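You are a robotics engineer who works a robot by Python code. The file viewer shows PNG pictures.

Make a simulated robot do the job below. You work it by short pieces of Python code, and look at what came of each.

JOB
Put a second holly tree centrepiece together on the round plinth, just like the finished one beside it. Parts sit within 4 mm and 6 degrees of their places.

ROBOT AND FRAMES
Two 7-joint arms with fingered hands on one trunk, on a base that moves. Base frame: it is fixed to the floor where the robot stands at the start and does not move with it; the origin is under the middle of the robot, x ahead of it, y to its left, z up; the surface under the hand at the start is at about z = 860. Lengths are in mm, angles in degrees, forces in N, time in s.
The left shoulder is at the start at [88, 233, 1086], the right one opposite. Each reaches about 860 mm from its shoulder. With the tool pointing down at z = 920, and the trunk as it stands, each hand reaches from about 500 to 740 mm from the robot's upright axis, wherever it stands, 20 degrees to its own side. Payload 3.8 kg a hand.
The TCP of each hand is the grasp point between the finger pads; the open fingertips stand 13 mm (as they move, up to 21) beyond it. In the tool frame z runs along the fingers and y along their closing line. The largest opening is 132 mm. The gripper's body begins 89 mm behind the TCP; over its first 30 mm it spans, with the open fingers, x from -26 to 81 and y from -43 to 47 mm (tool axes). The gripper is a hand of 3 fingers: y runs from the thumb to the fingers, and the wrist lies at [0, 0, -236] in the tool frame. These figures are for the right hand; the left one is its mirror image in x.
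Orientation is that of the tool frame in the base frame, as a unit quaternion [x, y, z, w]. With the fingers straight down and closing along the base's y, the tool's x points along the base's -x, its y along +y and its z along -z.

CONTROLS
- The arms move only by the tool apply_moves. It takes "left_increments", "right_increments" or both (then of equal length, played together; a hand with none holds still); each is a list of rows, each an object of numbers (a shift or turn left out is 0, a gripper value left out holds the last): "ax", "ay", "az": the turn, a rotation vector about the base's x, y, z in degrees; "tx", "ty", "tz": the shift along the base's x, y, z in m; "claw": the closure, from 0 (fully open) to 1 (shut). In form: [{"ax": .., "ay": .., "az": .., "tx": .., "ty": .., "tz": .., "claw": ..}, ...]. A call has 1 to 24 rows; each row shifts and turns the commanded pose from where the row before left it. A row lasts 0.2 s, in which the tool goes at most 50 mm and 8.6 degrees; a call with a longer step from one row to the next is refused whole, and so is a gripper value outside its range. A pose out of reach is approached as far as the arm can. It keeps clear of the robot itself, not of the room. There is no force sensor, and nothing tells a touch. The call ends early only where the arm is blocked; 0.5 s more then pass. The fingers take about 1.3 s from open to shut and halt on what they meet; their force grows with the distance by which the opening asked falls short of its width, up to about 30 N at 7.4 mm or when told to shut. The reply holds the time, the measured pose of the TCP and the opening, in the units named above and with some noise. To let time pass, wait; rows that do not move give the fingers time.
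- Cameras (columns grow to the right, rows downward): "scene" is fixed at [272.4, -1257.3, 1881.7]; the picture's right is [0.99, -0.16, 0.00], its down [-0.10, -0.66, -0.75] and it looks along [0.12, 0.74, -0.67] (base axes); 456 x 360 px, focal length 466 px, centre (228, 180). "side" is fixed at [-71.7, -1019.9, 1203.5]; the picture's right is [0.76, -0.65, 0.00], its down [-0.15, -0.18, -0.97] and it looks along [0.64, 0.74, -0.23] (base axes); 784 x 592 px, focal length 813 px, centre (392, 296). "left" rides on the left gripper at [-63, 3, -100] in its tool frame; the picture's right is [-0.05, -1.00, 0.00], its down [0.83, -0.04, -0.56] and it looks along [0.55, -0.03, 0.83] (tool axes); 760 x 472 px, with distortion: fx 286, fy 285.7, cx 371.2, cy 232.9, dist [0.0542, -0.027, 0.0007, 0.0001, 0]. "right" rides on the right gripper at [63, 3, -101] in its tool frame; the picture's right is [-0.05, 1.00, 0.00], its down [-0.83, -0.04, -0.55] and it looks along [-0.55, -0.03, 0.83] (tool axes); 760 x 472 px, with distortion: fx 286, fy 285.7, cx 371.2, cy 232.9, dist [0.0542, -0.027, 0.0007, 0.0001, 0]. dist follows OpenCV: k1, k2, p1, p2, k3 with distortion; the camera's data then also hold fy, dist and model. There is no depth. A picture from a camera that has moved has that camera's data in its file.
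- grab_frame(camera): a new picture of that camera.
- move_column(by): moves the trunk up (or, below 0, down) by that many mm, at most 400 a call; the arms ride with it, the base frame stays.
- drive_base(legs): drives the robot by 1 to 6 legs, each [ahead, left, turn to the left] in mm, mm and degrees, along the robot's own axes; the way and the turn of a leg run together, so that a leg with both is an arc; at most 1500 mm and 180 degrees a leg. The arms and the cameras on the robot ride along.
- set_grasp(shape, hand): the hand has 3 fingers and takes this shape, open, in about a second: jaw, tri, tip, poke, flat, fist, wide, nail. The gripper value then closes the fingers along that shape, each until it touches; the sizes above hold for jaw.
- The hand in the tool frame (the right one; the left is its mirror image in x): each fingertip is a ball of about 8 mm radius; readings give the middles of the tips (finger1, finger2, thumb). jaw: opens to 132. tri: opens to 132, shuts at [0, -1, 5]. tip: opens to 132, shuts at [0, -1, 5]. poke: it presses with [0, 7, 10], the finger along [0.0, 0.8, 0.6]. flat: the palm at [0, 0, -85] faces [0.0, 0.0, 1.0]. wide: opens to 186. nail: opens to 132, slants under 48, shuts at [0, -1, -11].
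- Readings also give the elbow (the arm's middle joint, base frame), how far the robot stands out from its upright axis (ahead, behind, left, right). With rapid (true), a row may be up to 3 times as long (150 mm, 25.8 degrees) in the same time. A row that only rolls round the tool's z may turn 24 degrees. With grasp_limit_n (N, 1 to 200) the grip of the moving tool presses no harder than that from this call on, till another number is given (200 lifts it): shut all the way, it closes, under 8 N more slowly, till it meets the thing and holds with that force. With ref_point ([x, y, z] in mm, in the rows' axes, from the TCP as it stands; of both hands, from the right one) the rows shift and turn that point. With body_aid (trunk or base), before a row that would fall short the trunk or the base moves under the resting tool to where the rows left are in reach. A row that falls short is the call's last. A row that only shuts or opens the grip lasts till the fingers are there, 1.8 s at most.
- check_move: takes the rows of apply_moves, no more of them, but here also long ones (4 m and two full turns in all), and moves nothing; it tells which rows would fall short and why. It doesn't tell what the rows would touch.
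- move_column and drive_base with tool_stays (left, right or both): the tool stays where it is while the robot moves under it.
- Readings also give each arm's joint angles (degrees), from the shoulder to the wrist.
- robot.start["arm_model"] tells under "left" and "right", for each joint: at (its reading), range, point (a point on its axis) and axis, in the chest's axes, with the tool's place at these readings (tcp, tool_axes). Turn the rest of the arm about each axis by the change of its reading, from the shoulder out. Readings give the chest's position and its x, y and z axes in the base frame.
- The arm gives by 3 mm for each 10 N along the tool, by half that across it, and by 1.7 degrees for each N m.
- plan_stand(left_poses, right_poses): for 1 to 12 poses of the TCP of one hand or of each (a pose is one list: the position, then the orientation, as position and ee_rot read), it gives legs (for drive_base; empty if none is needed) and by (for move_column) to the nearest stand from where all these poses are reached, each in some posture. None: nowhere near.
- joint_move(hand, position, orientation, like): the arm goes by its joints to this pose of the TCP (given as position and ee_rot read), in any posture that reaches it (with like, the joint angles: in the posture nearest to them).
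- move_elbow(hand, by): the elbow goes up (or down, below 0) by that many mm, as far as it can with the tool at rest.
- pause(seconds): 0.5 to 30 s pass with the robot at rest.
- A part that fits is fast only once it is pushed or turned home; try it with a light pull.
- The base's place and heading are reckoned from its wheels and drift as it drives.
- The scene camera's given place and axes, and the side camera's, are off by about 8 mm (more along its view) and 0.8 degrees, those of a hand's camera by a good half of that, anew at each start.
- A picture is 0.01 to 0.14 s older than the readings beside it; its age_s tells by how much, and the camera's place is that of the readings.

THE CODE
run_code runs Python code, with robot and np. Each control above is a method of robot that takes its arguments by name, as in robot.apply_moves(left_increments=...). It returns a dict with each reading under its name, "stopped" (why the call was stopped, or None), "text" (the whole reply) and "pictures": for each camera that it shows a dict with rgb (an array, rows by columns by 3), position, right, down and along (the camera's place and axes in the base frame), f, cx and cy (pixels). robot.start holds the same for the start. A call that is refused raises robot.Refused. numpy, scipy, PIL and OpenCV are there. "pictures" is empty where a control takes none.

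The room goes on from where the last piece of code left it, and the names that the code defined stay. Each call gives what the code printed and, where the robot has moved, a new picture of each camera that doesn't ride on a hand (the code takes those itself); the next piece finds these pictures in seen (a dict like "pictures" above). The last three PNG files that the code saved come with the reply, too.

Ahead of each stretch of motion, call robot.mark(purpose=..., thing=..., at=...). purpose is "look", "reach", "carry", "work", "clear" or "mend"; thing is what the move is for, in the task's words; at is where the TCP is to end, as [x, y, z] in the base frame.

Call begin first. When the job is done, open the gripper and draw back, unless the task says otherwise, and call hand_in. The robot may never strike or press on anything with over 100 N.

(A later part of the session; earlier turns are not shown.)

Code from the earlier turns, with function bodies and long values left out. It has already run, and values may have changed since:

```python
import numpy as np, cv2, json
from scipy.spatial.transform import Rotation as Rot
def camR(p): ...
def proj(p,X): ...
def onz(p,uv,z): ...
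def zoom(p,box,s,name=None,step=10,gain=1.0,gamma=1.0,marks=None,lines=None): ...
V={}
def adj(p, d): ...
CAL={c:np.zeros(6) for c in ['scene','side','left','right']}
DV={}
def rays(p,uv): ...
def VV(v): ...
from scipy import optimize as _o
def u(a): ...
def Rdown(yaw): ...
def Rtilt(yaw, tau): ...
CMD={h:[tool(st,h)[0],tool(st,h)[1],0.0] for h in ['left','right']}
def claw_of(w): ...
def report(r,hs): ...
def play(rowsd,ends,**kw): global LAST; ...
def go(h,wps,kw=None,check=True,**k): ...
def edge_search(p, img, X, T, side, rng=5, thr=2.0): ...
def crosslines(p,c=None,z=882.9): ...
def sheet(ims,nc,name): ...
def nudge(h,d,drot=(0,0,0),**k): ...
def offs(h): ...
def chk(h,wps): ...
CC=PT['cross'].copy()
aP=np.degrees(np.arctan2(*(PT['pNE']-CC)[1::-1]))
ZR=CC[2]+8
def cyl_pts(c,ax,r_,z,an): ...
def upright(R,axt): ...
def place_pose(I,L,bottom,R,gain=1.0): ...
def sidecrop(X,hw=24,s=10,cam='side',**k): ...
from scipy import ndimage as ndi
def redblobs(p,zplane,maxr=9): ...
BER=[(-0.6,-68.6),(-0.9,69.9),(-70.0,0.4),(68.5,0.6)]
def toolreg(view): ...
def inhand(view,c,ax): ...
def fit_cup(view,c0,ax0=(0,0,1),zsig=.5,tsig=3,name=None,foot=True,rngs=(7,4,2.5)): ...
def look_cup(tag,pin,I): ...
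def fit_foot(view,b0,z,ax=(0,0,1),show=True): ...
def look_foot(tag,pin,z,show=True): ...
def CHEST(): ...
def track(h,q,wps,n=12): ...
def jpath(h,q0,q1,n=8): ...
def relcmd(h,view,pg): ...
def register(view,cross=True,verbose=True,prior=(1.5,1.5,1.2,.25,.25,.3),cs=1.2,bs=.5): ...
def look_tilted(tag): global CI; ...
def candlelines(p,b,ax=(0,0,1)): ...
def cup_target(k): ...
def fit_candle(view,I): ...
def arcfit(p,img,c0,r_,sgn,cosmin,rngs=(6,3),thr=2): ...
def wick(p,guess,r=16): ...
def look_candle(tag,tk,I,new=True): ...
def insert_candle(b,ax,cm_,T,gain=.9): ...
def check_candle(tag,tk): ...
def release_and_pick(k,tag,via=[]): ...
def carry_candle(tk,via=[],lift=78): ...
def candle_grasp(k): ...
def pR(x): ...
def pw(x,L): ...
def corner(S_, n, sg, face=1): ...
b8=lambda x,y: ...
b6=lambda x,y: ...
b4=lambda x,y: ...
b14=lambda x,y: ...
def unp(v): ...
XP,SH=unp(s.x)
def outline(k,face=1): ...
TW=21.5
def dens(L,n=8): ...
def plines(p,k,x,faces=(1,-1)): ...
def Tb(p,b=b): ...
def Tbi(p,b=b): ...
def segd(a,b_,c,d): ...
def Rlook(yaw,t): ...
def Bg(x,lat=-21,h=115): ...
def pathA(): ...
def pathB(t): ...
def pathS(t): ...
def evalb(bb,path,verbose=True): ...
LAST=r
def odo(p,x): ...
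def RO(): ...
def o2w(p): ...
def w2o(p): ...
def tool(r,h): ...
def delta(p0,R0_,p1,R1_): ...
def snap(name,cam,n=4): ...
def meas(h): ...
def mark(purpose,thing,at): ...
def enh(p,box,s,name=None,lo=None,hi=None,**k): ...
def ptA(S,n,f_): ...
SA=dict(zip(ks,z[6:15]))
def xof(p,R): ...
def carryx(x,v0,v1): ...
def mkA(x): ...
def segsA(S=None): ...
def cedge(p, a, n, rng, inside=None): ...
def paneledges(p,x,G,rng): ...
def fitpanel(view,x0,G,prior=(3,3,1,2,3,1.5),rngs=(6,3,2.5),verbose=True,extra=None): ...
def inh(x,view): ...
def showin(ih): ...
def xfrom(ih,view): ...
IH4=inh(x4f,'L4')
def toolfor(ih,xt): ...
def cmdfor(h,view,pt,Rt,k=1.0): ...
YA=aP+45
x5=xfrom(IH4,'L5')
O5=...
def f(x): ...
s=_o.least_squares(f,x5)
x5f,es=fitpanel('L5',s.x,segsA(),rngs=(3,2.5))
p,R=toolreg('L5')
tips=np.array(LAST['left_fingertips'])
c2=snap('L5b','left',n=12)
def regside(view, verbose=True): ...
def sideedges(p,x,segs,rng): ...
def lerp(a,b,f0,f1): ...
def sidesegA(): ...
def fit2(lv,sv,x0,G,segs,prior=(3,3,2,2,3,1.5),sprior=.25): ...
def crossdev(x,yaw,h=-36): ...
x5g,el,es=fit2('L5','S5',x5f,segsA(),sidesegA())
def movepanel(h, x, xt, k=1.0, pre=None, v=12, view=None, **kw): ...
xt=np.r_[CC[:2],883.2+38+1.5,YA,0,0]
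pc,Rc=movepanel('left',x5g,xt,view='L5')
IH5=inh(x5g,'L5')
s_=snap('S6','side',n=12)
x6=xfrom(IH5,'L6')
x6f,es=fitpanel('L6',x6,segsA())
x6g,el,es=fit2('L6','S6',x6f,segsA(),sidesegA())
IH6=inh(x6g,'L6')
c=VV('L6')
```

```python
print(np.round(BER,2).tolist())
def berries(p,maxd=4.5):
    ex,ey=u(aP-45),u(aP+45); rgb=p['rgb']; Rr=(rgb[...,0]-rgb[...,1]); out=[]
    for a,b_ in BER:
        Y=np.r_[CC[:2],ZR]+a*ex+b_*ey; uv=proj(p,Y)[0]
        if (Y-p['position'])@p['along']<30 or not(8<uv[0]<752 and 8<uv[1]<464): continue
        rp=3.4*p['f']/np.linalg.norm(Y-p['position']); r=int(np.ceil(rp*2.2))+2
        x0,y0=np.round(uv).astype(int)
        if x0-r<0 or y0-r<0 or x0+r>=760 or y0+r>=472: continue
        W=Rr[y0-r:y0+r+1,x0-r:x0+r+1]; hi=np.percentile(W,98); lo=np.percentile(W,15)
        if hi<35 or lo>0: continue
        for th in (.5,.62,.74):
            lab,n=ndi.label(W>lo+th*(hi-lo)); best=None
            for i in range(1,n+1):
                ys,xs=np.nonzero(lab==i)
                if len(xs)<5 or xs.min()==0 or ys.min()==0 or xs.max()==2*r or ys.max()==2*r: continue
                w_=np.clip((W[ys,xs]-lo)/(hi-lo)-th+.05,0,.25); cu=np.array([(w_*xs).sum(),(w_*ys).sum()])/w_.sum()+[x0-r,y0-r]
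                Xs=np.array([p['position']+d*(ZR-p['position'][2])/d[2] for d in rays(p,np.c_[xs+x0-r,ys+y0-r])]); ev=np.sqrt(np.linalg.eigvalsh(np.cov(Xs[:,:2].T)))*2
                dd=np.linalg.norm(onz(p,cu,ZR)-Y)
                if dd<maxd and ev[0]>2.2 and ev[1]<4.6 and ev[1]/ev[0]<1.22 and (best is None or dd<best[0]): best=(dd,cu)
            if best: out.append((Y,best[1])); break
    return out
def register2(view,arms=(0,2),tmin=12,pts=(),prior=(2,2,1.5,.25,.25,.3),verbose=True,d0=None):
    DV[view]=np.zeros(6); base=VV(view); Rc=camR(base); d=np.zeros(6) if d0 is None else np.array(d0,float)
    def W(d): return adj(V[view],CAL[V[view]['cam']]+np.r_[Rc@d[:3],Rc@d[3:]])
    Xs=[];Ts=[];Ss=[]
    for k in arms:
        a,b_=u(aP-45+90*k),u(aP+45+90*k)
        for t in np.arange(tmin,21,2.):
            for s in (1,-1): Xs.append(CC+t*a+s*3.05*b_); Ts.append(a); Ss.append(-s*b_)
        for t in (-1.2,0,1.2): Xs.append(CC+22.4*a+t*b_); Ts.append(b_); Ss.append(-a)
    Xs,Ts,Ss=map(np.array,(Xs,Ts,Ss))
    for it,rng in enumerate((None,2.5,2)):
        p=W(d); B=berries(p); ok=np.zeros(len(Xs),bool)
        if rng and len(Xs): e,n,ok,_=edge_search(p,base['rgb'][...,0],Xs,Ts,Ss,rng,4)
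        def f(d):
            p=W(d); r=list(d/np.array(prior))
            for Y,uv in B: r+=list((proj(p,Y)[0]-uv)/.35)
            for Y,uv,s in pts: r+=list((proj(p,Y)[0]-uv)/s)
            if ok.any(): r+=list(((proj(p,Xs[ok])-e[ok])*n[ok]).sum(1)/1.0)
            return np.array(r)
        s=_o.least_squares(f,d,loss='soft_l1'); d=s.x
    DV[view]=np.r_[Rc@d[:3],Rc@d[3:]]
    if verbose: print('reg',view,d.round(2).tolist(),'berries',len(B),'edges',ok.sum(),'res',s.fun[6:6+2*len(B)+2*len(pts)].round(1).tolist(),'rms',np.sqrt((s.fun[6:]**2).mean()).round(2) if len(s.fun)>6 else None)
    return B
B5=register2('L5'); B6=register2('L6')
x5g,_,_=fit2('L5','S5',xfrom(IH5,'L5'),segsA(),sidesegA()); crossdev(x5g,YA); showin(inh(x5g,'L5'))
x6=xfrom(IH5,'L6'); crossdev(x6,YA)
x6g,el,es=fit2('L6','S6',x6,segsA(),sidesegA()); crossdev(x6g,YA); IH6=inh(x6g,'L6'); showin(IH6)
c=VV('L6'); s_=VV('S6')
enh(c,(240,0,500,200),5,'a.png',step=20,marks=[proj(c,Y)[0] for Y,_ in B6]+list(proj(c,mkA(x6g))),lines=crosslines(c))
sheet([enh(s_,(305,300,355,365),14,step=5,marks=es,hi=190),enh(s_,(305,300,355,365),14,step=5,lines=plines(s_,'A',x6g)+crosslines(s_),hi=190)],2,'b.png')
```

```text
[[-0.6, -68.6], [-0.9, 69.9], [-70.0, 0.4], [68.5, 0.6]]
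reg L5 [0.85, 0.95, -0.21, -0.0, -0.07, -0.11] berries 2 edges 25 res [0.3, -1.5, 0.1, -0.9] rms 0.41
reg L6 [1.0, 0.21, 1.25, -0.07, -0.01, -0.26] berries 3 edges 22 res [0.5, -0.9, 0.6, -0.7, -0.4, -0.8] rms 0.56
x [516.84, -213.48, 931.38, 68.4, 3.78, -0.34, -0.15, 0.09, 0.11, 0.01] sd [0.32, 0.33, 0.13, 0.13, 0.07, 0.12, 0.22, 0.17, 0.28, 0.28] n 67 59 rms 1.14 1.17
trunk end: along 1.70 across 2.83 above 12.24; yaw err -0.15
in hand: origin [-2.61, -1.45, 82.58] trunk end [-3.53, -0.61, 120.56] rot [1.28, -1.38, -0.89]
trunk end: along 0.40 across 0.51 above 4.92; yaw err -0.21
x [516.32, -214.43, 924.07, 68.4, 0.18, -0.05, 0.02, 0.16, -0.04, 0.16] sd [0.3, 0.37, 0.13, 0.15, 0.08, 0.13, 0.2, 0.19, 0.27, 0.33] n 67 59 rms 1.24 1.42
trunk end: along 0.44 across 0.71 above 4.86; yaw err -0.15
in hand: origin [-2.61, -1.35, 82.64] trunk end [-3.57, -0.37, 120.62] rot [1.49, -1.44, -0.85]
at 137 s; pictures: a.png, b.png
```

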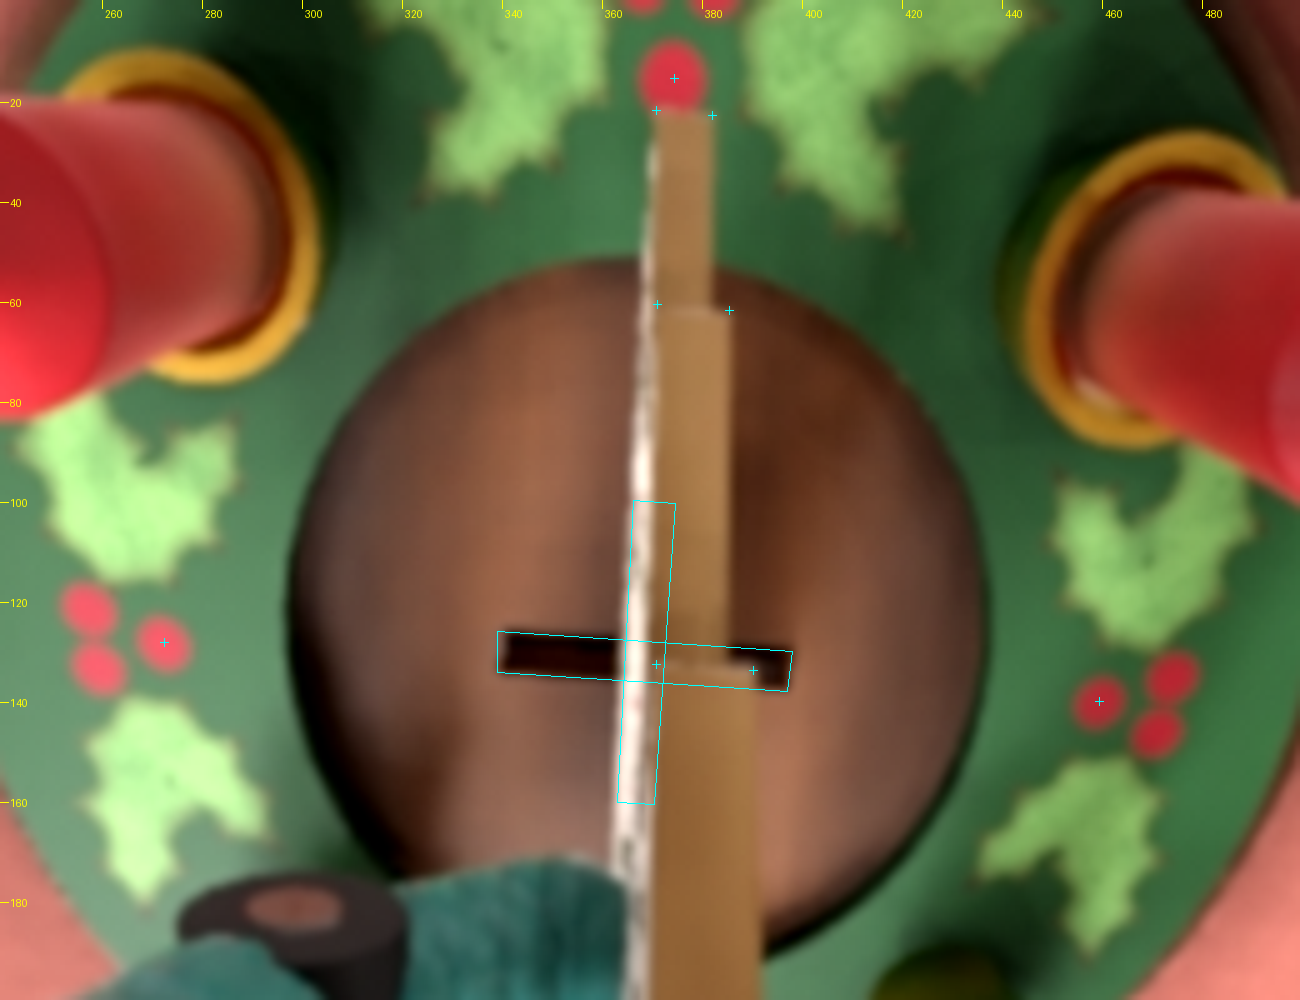

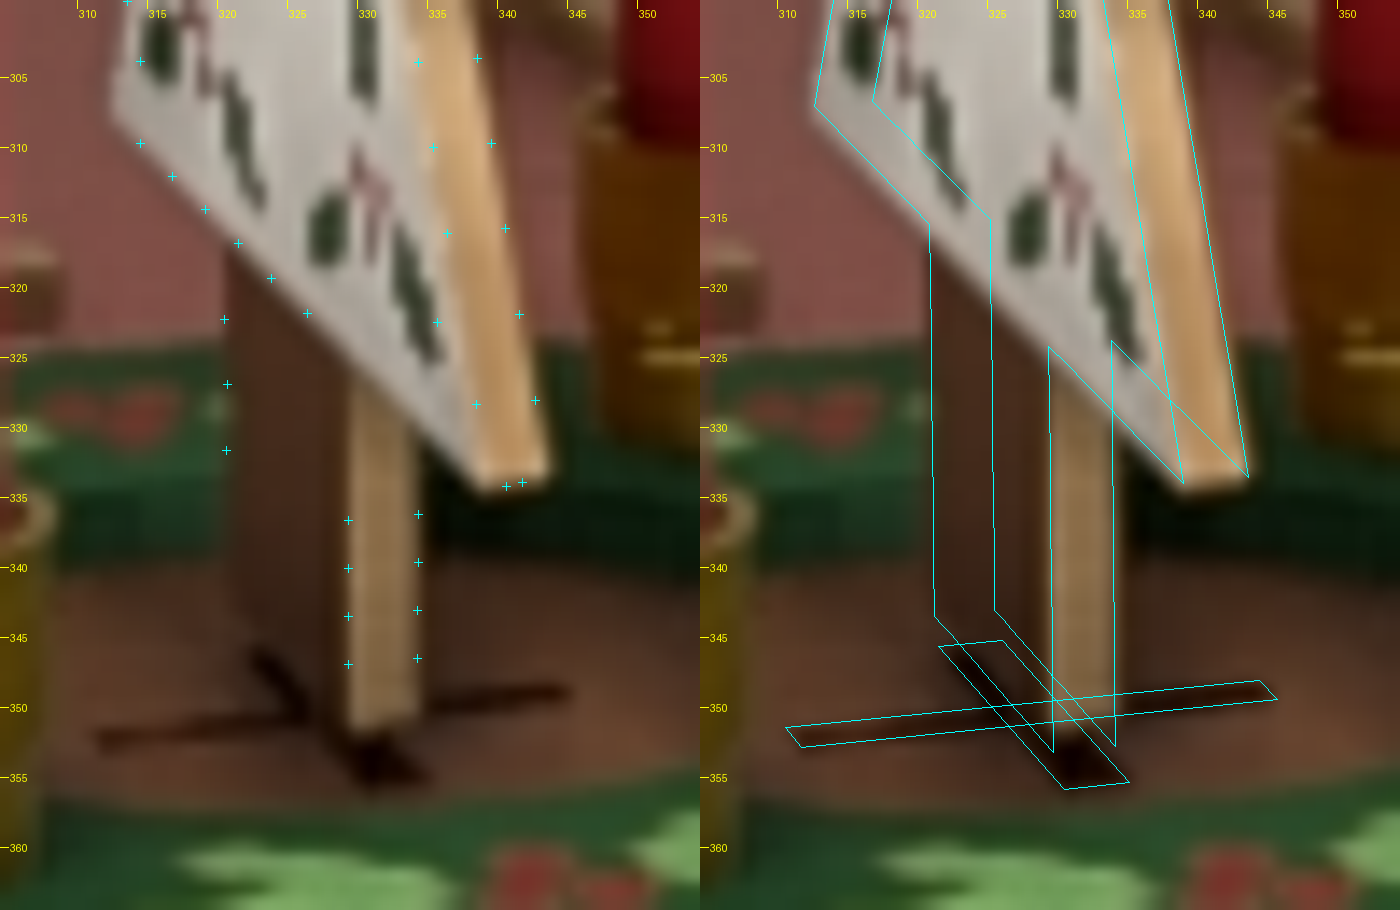

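```python
dxy=-0.4*u(YA)-0.6*u(YA+90); p0,R0_=CMD['left'][:2]
R1=Rot.from_rotvec(np.radians(-0.12*u(YA)+[0,0,.12]))*R0_
dxy=dxy+0.12*np.pi/180*120*u(YA+90)
r=go('left',[(p0+dxy+[0,0,-1.5],R1),(p0+dxy+[0,0,-8],R1)],v=3,blend=1,check=False)
c=snap('L7','left',n=12); s_=snap('S7','side',n=12); register2('L7')
x7=xfrom(IH6,'L7'); crossdev(x7,YA)
x7g,el,es=fit2('L7','S7',x7,segsA(),sidesegA()); crossdev(x7g,YA); IH7=inh(x7g,'L7'); showin(IH6); showin(IH7)
sheet([enh(s_,(305,300,355,365),14,step=5,hi=190),enh(s_,(305,300,355,365),14,step=5,lines=plines(s_,'A',x7g)+crosslines(s_),hi=190)],2,'b.png')
```

```text
left at [ 512.6 -215.5  997.8] err [ 0.3 -1.7  0.3] rot err [0.09, -0.03, -0.05] w 1.0 elbow [522.3, 91.6, 1219.0] q [138.0, 38.0, -80.0, 94.0, -67.0, 89.0, 77.0]
   tips [[-12.3, 4.9, 4.3], [12.5, 5.6, 4.0], [0.3, -4.6, 1.9]]
t 138.1 chest [138.7, -80.9, 1075.8]
reg L7 [2.55, 0.95, -0.06, -0.01, -0.09, -0.15] berries 3 edges 20 res [0.2, -0.8, 0.9, -0.8, -0.4, -0.5] rms 0.49
trunk end: along 0.51 across 0.26 above -3.77; yaw err -0.17
x [516.98, -214.67, 915.35, 68.32, -0.03, -0.16, -0.06, 0.25, 0.05, 0.07] sd [0.3, 0.33, 0.12, 0.14, 0.07, 0.12, 0.2, 0.19, 0.26, 0.29] n 65 59 rms 0.99 1.18
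trunk end: along 0.52 across -0.13 above -3.86; yaw err -0.23
in hand: origin [-2.61, -1.35, 82.64] trunk end [-3.57, -0.37, 120.62] rot [1.49, -1.44, -0.85]
in hand: origin [-2.62, -1.58, 82.74] trunk end [-3.58, -0.77, 120.72] rot [1.23, -1.44, -0.91]
at 138 s; pictures: scene, side, b.png
```

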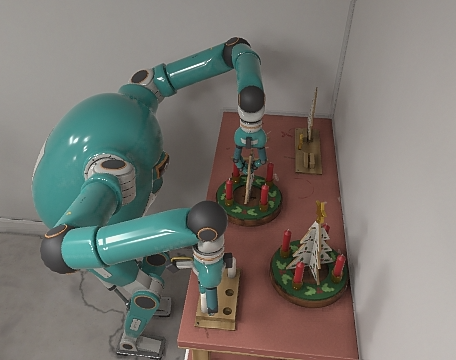

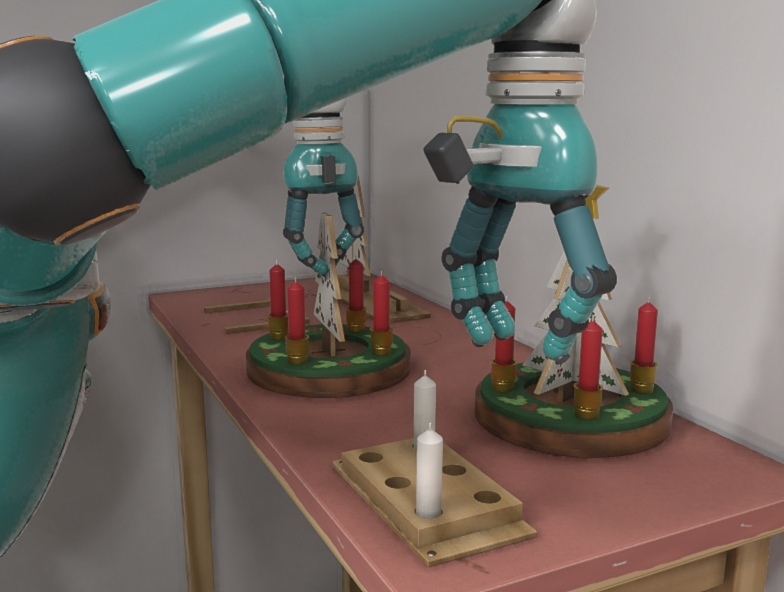

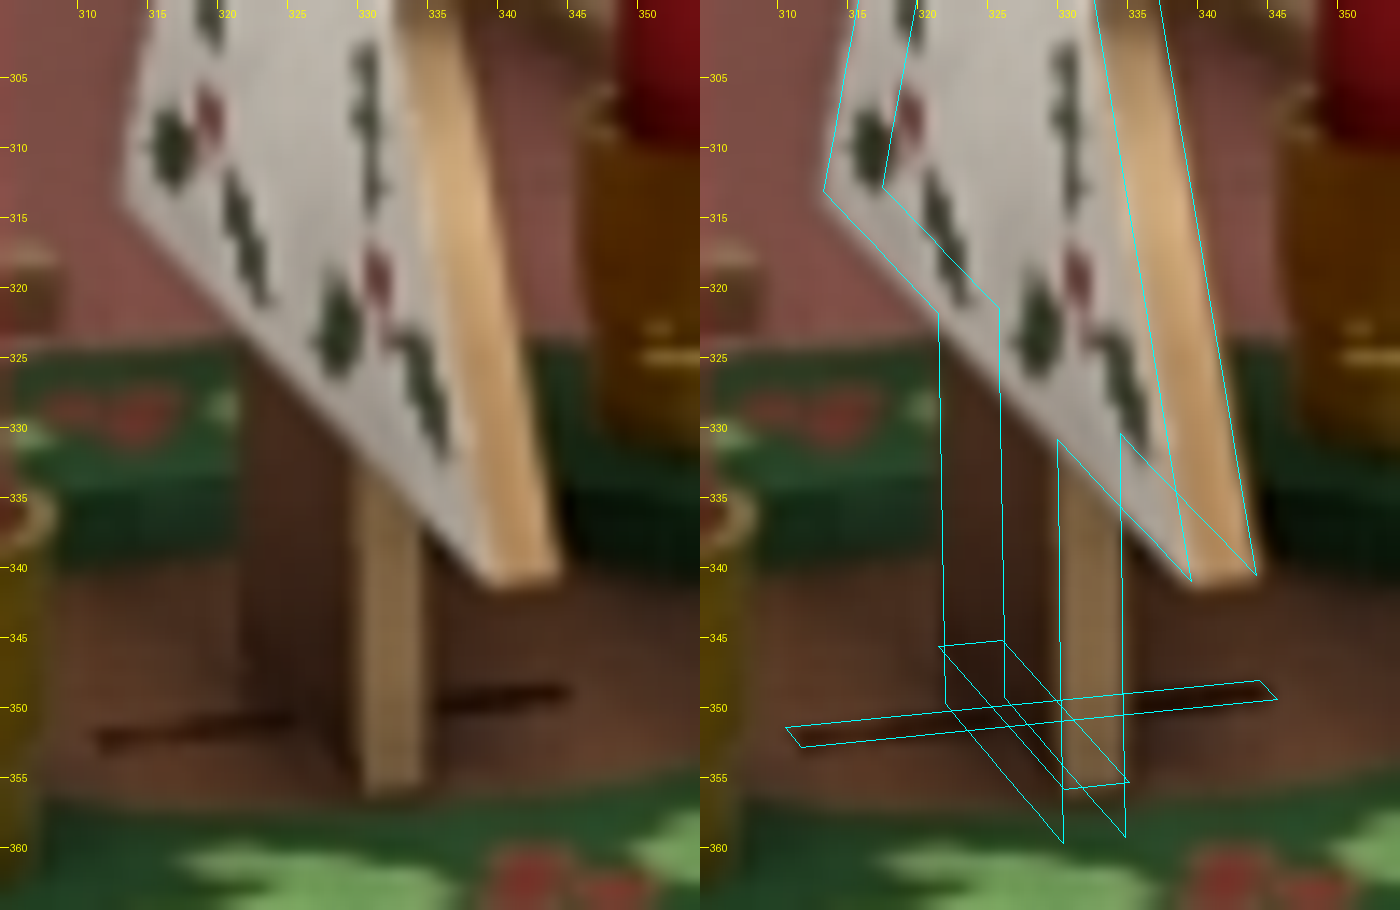

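```python
mark('work','tree panel with the slot at the top',toolfor(IH7,np.r_[CC[:2],903.5,YA,0,0])[0])
r=nudge('left',np.r_[-0.3*u(YA)[:2],-14.5],v=6)
c=snap('L8','left',n=12); s_=snap('S8','side',n=12); register2('L8')
x8=xfrom(IH7,'L8'); crossdev(x8,YA)
x8g,el,es=fit2('L8','S8',x8,segsA(),sidesegA()); crossdev(x8g,YA); IH8=inh(x8g,'L8'); showin(IH7); showin(IH8)
sheet([enh(s_,(305,300,355,365),14,step=5,hi=190),enh(s_,(305,300,355,365),14,step=5,lines=plines(s_,'A',x8g)+crosslines(s_),hi=190)],2,'b.png')
```

```text
left at [ 512.2 -216.3  986.2] err [ 0.  -2.2  3.2] rot err [-0.0, -0.09, -0.15] w 1.1 elbow [527.1, 91.8, 1215.8] q [137.0, 38.0, -80.0, 95.0, -68.0, 88.0, 78.0]
   tips [[-12.3, 4.9, 4.3], [12.5, 5.6, 4.0], [0.3, -4.6, 1.9]]
t 139.1 chest [138.5, -80.8, 1075.9]
reg L8 [1.51, 0.9, 0.8, -0.03, -0.01, -0.17] berries 3 edges 22 res [0.4, -1.6, 0.7, -0.6, -0.7, -0.8] rms 0.56
trunk end: along 0.08 across -0.12 above -16.20; yaw err -0.23
x [516.5, -215.01, 903.21, 68.22, -0.24, -0.1, 0.08, 0.21, -0.11, 0.23] sd [0.32, 0.41, 0.13, 0.15, 0.08, 0.13, 0.21, 0.2, 0.28, 0.37] n 68 58 rms 1.12 1.57
trunk end: along -0.00 across 0.06 above -16.00; yaw err -0.33
in hand: origin [-2.62, -1.58, 82.74] trunk end [-3.58, -0.77, 120.72] rot [1.23, -1.44, -0.91]
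in hand: origin [-2.54, -1.44, 82.54] trunk end [-3.5, -0.58, 120.52] rot [1.3, -1.43, -1.0]
at 139 s; pictures: scene, side, b.png
```

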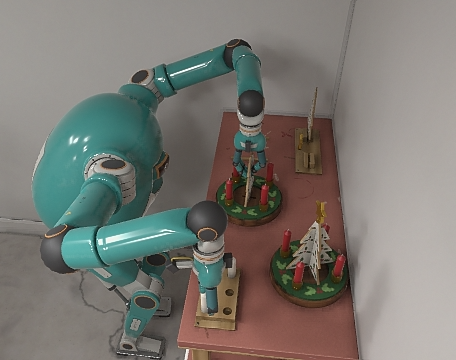

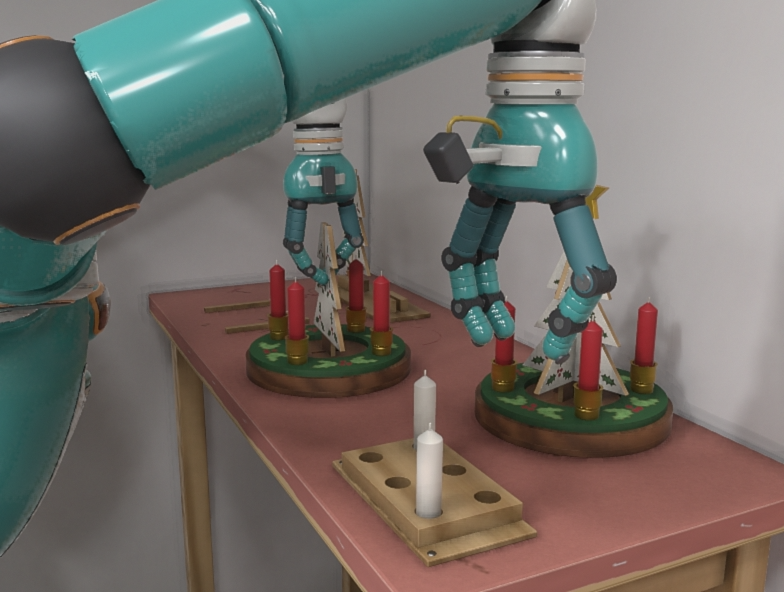

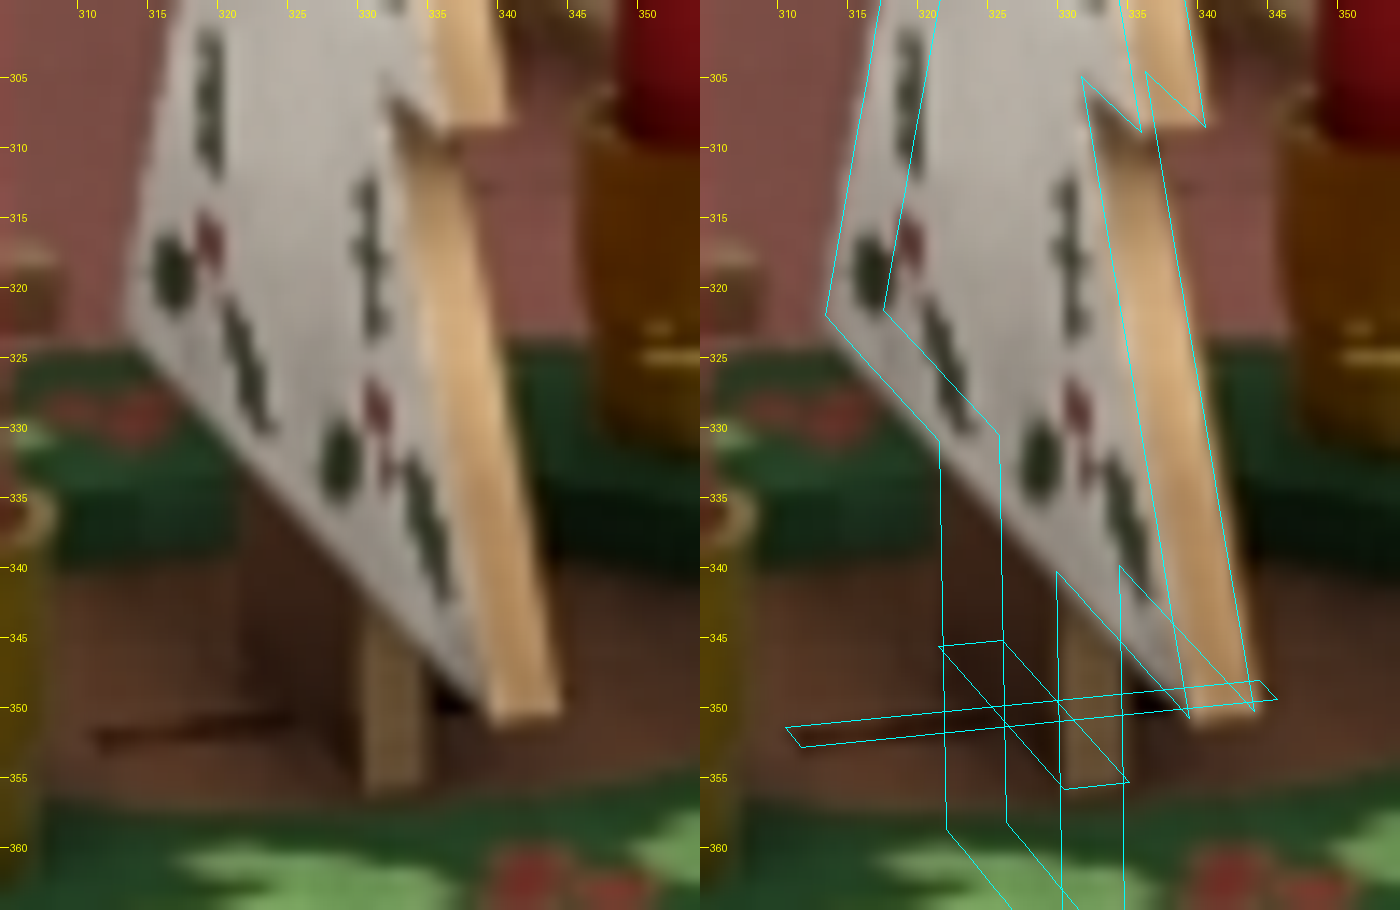

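```python
mark('clear','tree panel with the slot at the top',(517,-215,1075))
rows=[{'claw':float(1+(claw_of(14)-1)*k/4),'tz':0.0005} for k in (1,2,3,4)]
r=play({'left':rows},{'left':[CMD['left'][0]+[0,0,2],CMD['left'][1],claw_of(14)]})
c=snap('L9','left',n=12); s_=snap('S9','side',n=12); register2('L9'); c=VV('L9')
sheet([enh(c,(300,0,460,400),3,step=20,marks=proj(c,mkA(x8g))),zoom(s_,(290,200,370,370),7,lines=plines(s_,'A',x8g,(1,)),gamma=.8)],2,'b.png')
```

```text
left at [ 508.7 -215.2  986. ] err [-3.5 -1.1  1. ] rot err [0.15, 0.29, -0.22] w 14.7 elbow [527.1, 91.8, 1215.8] q [137.0, 38.0, -80.0, 95.0, -68.0, 88.0, 78.0]
   tips [[-12.2, 13.7, 5.6], [12.2, 14.3, 5.2], [0.3, -15.0, 3.5]]
t 141.0 chest [137.6, -80.4, 1074.8]
reg L9 [1.86, 0.87, 0.94, -0.02, -0.06, -0.26] berries 3 edges 13 res [0.3, -1.0, 0.7, -0.5, -0.5, -0.0] rms 0.51
at 141 s; pictures: scene, side, b.png
```

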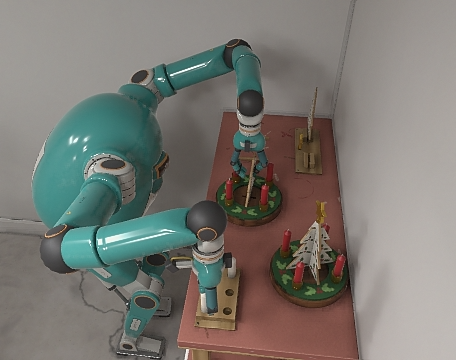

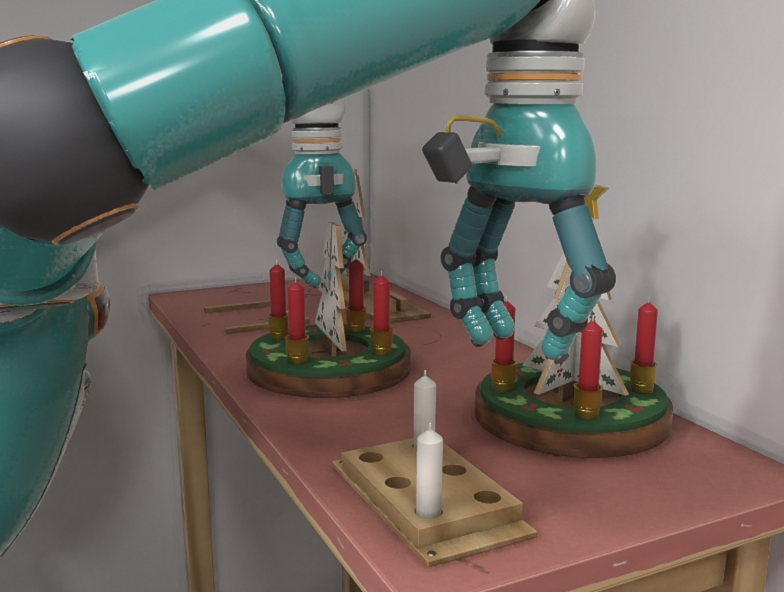

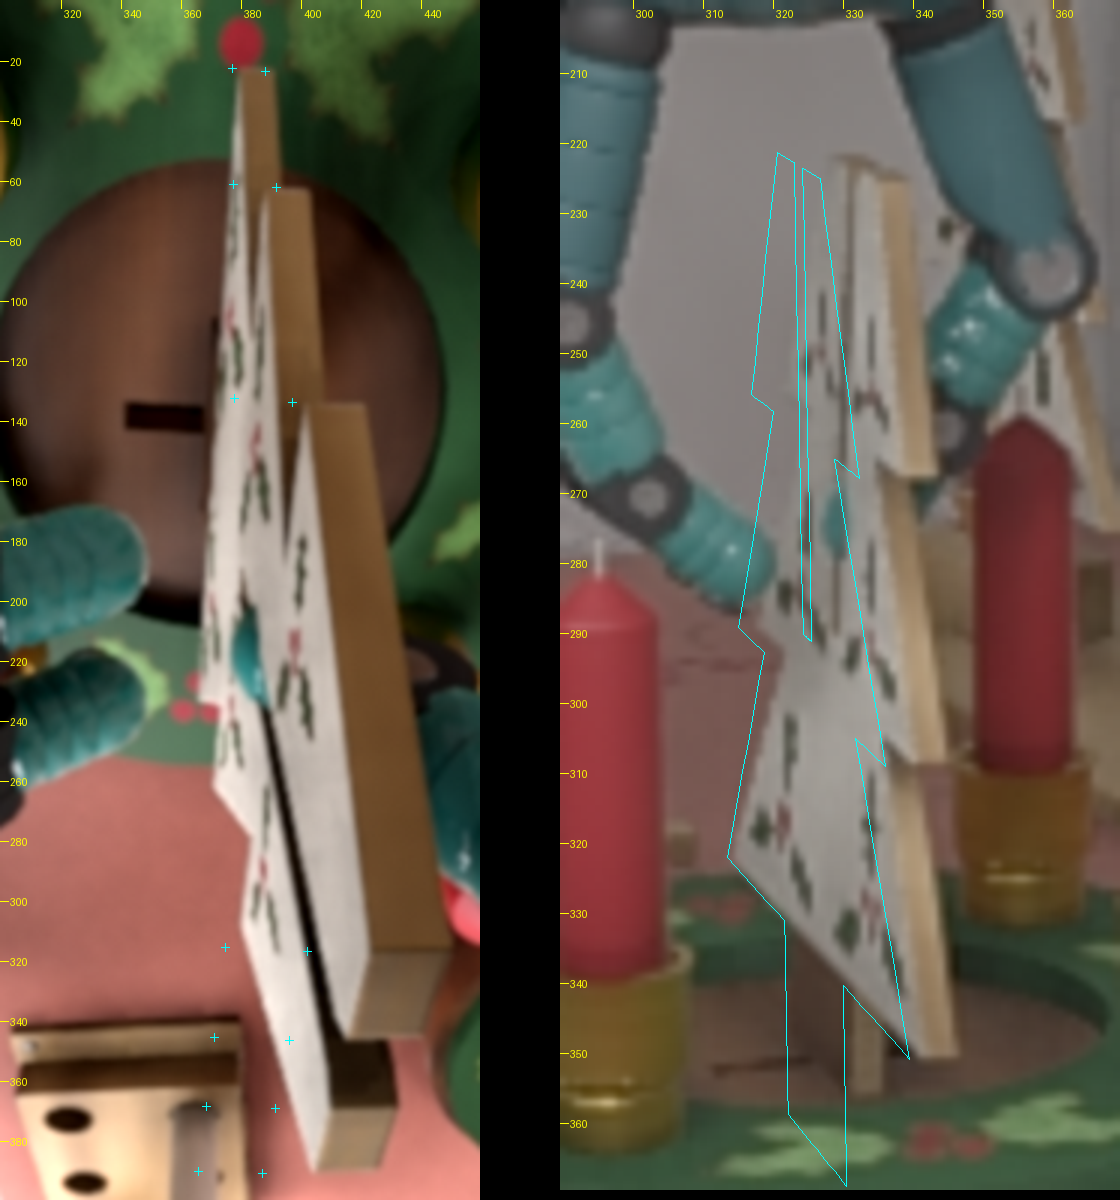

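```python
def stateA(tag,x0,show=True):
    c=snap('L'+tag,'left',n=8); s_=snap('S'+tag,'side',n=8); register2('L'+tag,arms=(2,),verbose=False)
    x,es=fitpanel('L'+tag,x0,segsA(),rngs=(7,4,2.5),verbose=False)
    x,el,es=fit2('L'+tag,'S'+tag,x,segsA(),sidesegA()); p,R=toolreg('L'+tag)
    tips=np.array(LAST['left_fingertips']); print('tool',p.round(1),'tips in panel',pR(x).inv().apply(p+R.apply(tips)-x[:3]).round(1).tolist())
    c=VV('L'+tag)
    if show: sheet([enh(c,(300,0,460,400),3,step=20,marks=el),zoom(s_,(290,200,370,370),7,lines=plines(s_,'A',x,(1,)),gamma=.8)],2,'b.png')
    return x
x9=x8g.copy(); x9[4]=3.9; x9[:3]-=2*u(YA+90); x9=stateA('9',x9,False)
mark('mend','tree panel with the slot at the top',CMD['left'][0])
r=robot.pause(seconds=2.0); LAST=r; report(r,['left'])
x10=stateA('10',x9)
```

```text
x [518.56, -215.63, 903.15, 68.95, 2.99, -0.16, -0.16, 0.23, 0.15, -0.01] sd [0.33, 0.34, 0.13, 0.12, 0.07, 0.13, 0.22, 0.19, 0.3, 0.28] n 68 59 rms 1.0 1.08
tool [ 510.7 -213.5  986. ] tips in panel [[11.4, 25.7, 75.5], [-13.0, 26.3, 76.4], [-0.9, -2.8, 79.9]]
left at [ 508.1 -214.5  987.9] err [-4.1 -0.4  2.9] rot err [0.15, 0.29, -0.22] w 14.2 elbow [524.6, 93.0, 1215.6] q [137.0, 38.0, -80.0, 95.0, -68.0, 88.0, 78.0]
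   tips [[-12.2, 13.7, 5.6], [11.6, 15.0, 4.8], [-0.8, -15.7, 4.3]]
t 143.0 chest [137.5, -80.4, 1074.8]
x [518.72, -215.54, 903.06, 68.97, 3.02, -0.29, 0.0, 0.11, -0.0, 0.08] sd [0.29, 0.35, 0.12, 0.12, 0.07, 0.12, 0.19, 0.17, 0.26, 0.29] n 68 59 rms 0.84 1.41
tool [ 509.7 -213.1  986.8] tips in panel [[11.4, 27.0, 76.2], [-12.4, 28.3, 77.5], [0.2, -2.3, 80.0]]
at 143 s; pictures: scene, side, b.png
```

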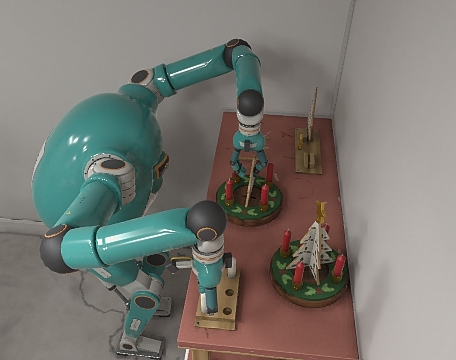

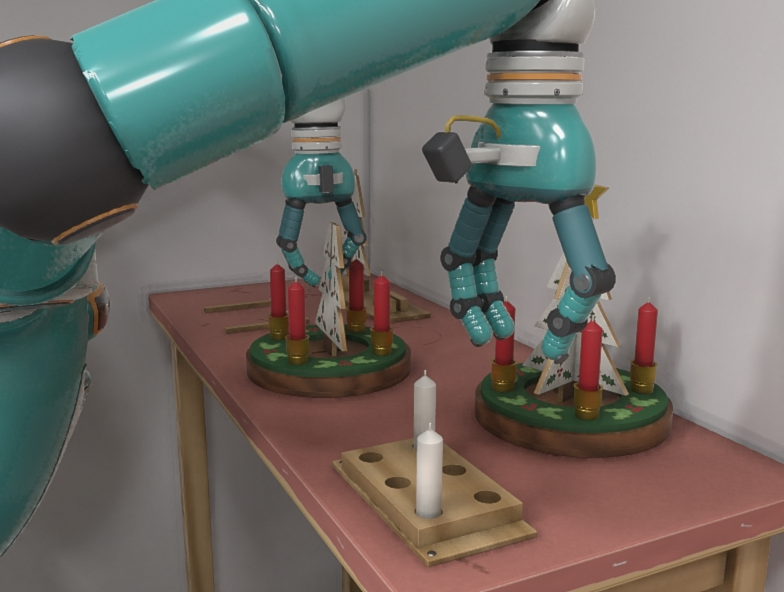

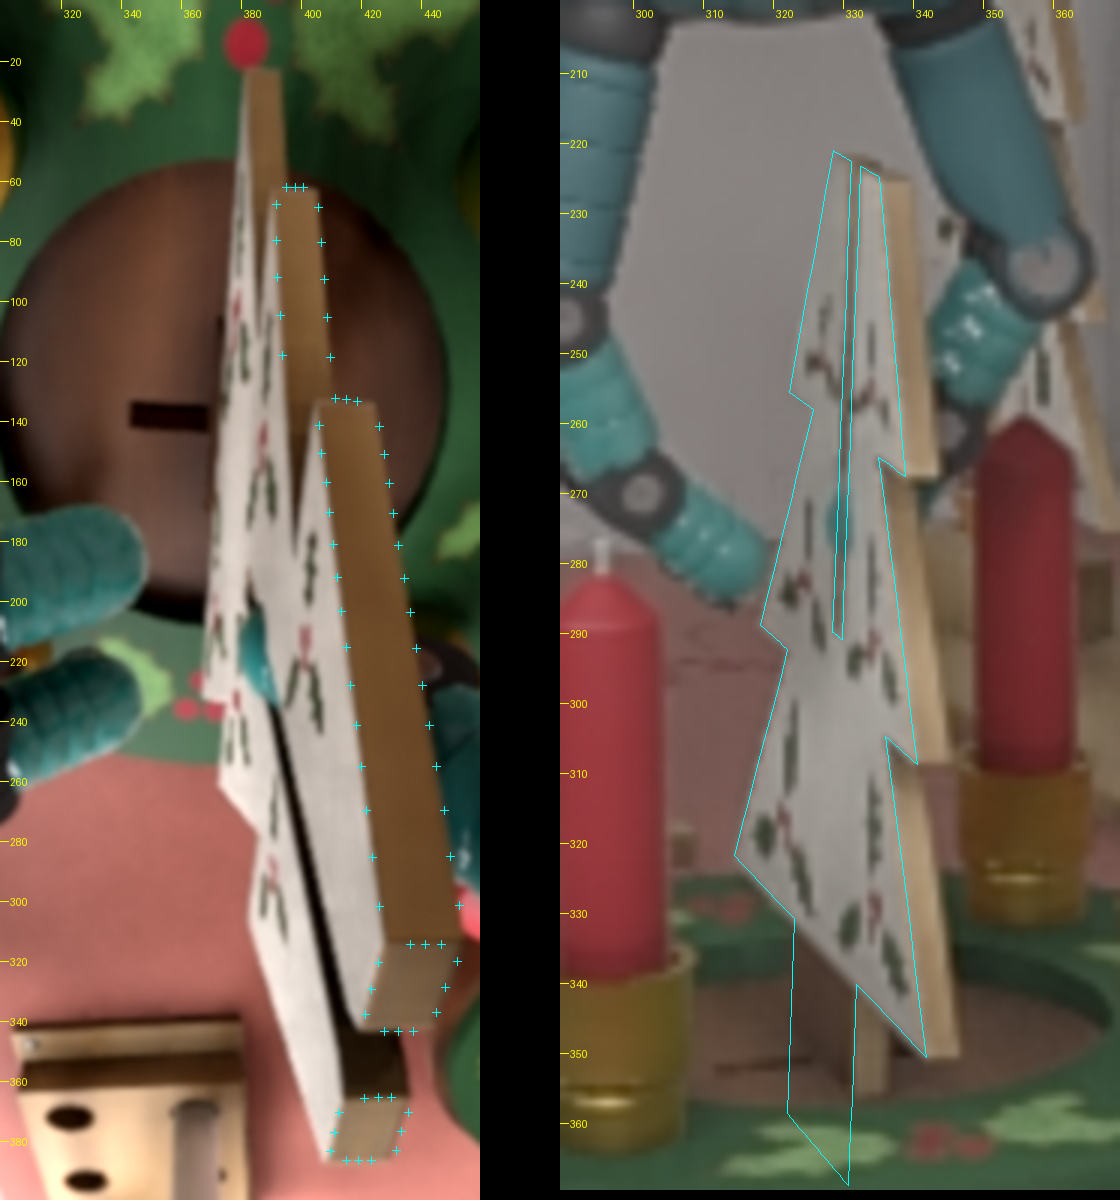

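```python
def twist(deg,n=5,shift=(0,0,0),ty=-15.5):
    p0,R0_=CMD['left'][:2]; pv=p0+R0_.apply([0,ty,4]); D=Rot.from_euler('z',deg,degrees=True)
    return go('left',[(pv+D.apply(p0-pv)+np.array(shift,float),D*R0_)],n=n,check=False)
mark('mend','tree panel with the slot at the top',CMD['left'][0])
r=twist(14,n=6)
c=snap('L11','left',n=8); s_=snap('S11','side',n=8)
sheet([enh(c,(240,0,520,400),3,step=20),zoom(s_,(290,200,370,370),7,lines=plines(s_,'A',x10,(1,)),gamma=.8)],2,'b.png')
```

```text
left at [ 511.5 -220.1  984.2] err [ 0.2 -2.3 -0.8] rot err [0.19, -0.08, -0.1] w 15.3 elbow [519.2, 87.1, 1215.6] q [138.0, 37.0, -82.0, 94.0, -68.0, 87.0, 92.0]
   tips [[-12.2, 13.7, 5.6], [11.6, 15.0, 4.8], [0.4, -17.0, 4.1]]
t 144.6 chest [139.3, -80.7, 1074.7]
at 145 s; pictures: scene, side, b.png
```

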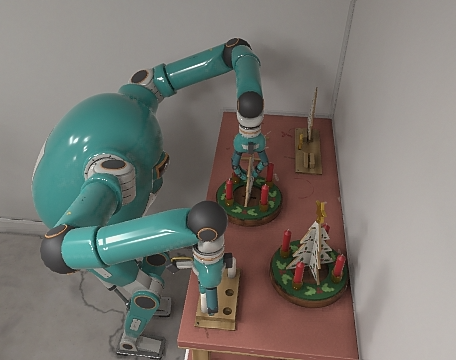

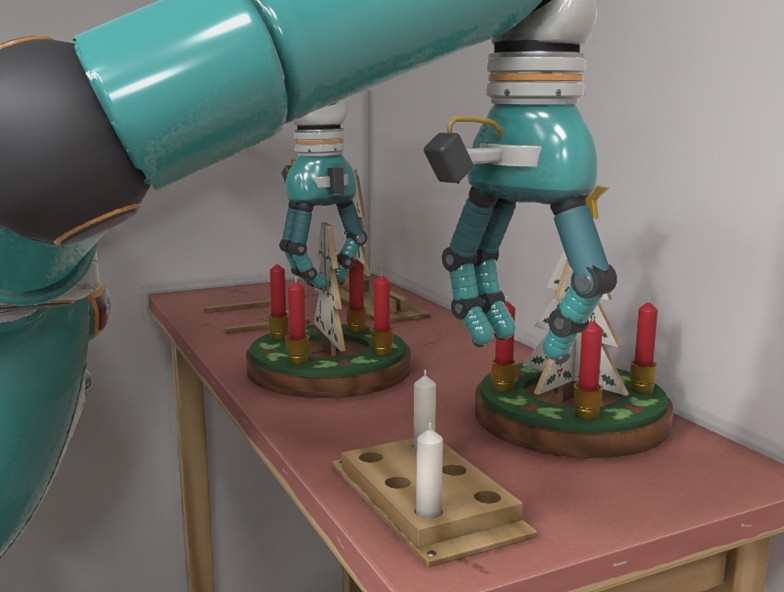

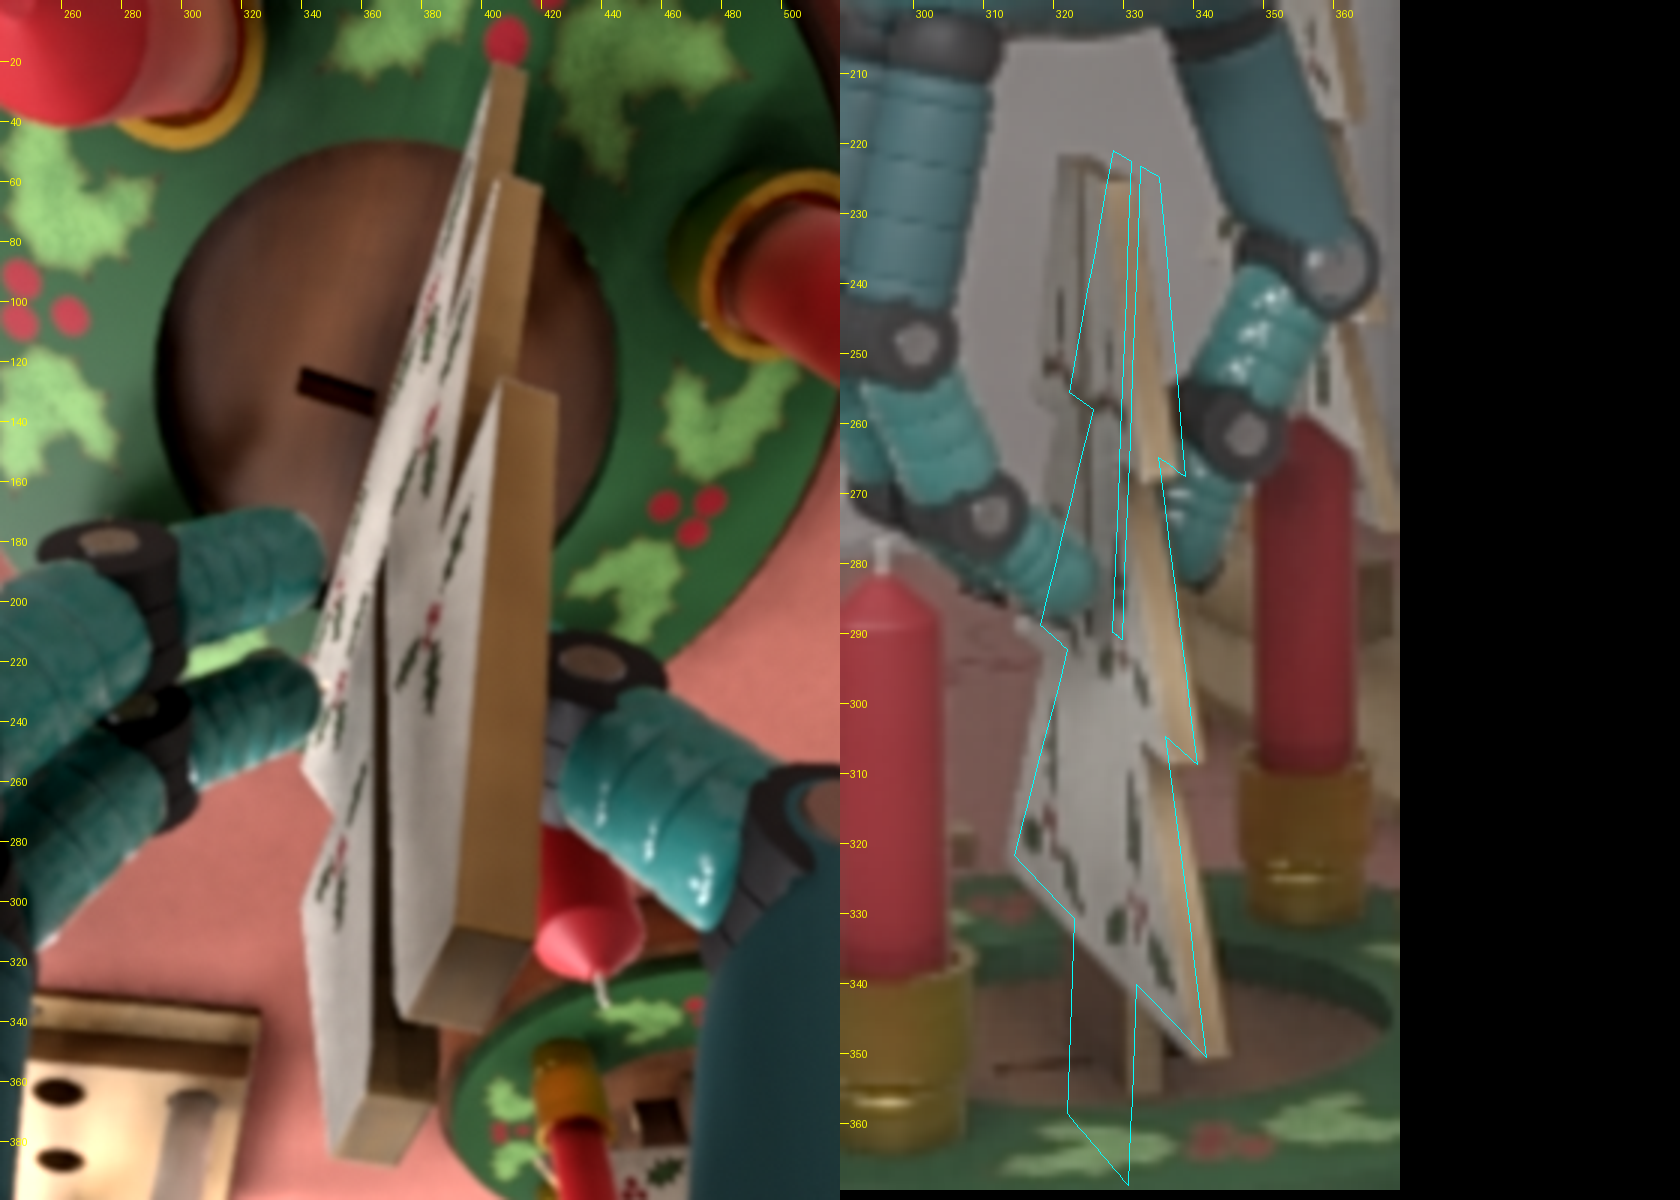

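```python
x11=x8g.copy(); x11[4]=-.6; x11=stateA('11',x11,False)
XB=XP['B'].copy(); XB[2]=904.3
def graspB(x,lat=-22.3,h=111.2,pre=2.2):
    R=pR(x)*Rot.from_euler('y',-45,degrees=True)*Rdown(0)*Rot.from_euler('x',-pre,degrees=True)
    return pw(x,[lat,0,h])-R.apply([0,0,4.5]),R
gB,RB=graspB(XB); print(gB,RB.apply([0,0,1]),np.degrees((RB*Rtilt(75.4,-45).inv()).as_rotvec()))
hv=gB-48*RB.apply([0,0,1])+[1,2,0]
p0,R0_=CMD['left'][:2]
wps=[(p0+[0,0,95],R0_),((650,-105,1090),Rtilt(78,-22)),(hv-25*RB.apply([0,0,1]),RB),(hv,RB)]
o=chk('left',wps)
```

```text
x [516.85, -215.2, 903.22, 68.81, -0.25, 0.05, -0.08, 0.26, 0.11, 0.02] sd [0.31, 0.33, 0.14, 0.13, 0.08, 0.11, 0.2, 0.19, 0.28, 0.28] n 68 58 rms 0.85 1.44
tool [ 511.6 -218.4  984.6] tips in panel [[3.4, 19.5, 75.3], [-20.0, 14.9, 76.5], [-1.1, -13.3, 77.6]]
[ 793.5   63.9 1018.6] [ 0.1  0.7 -0.7] [0.8 3.1 1.6]
left every row is in reach
at 145 s; pictures: scene, side
```

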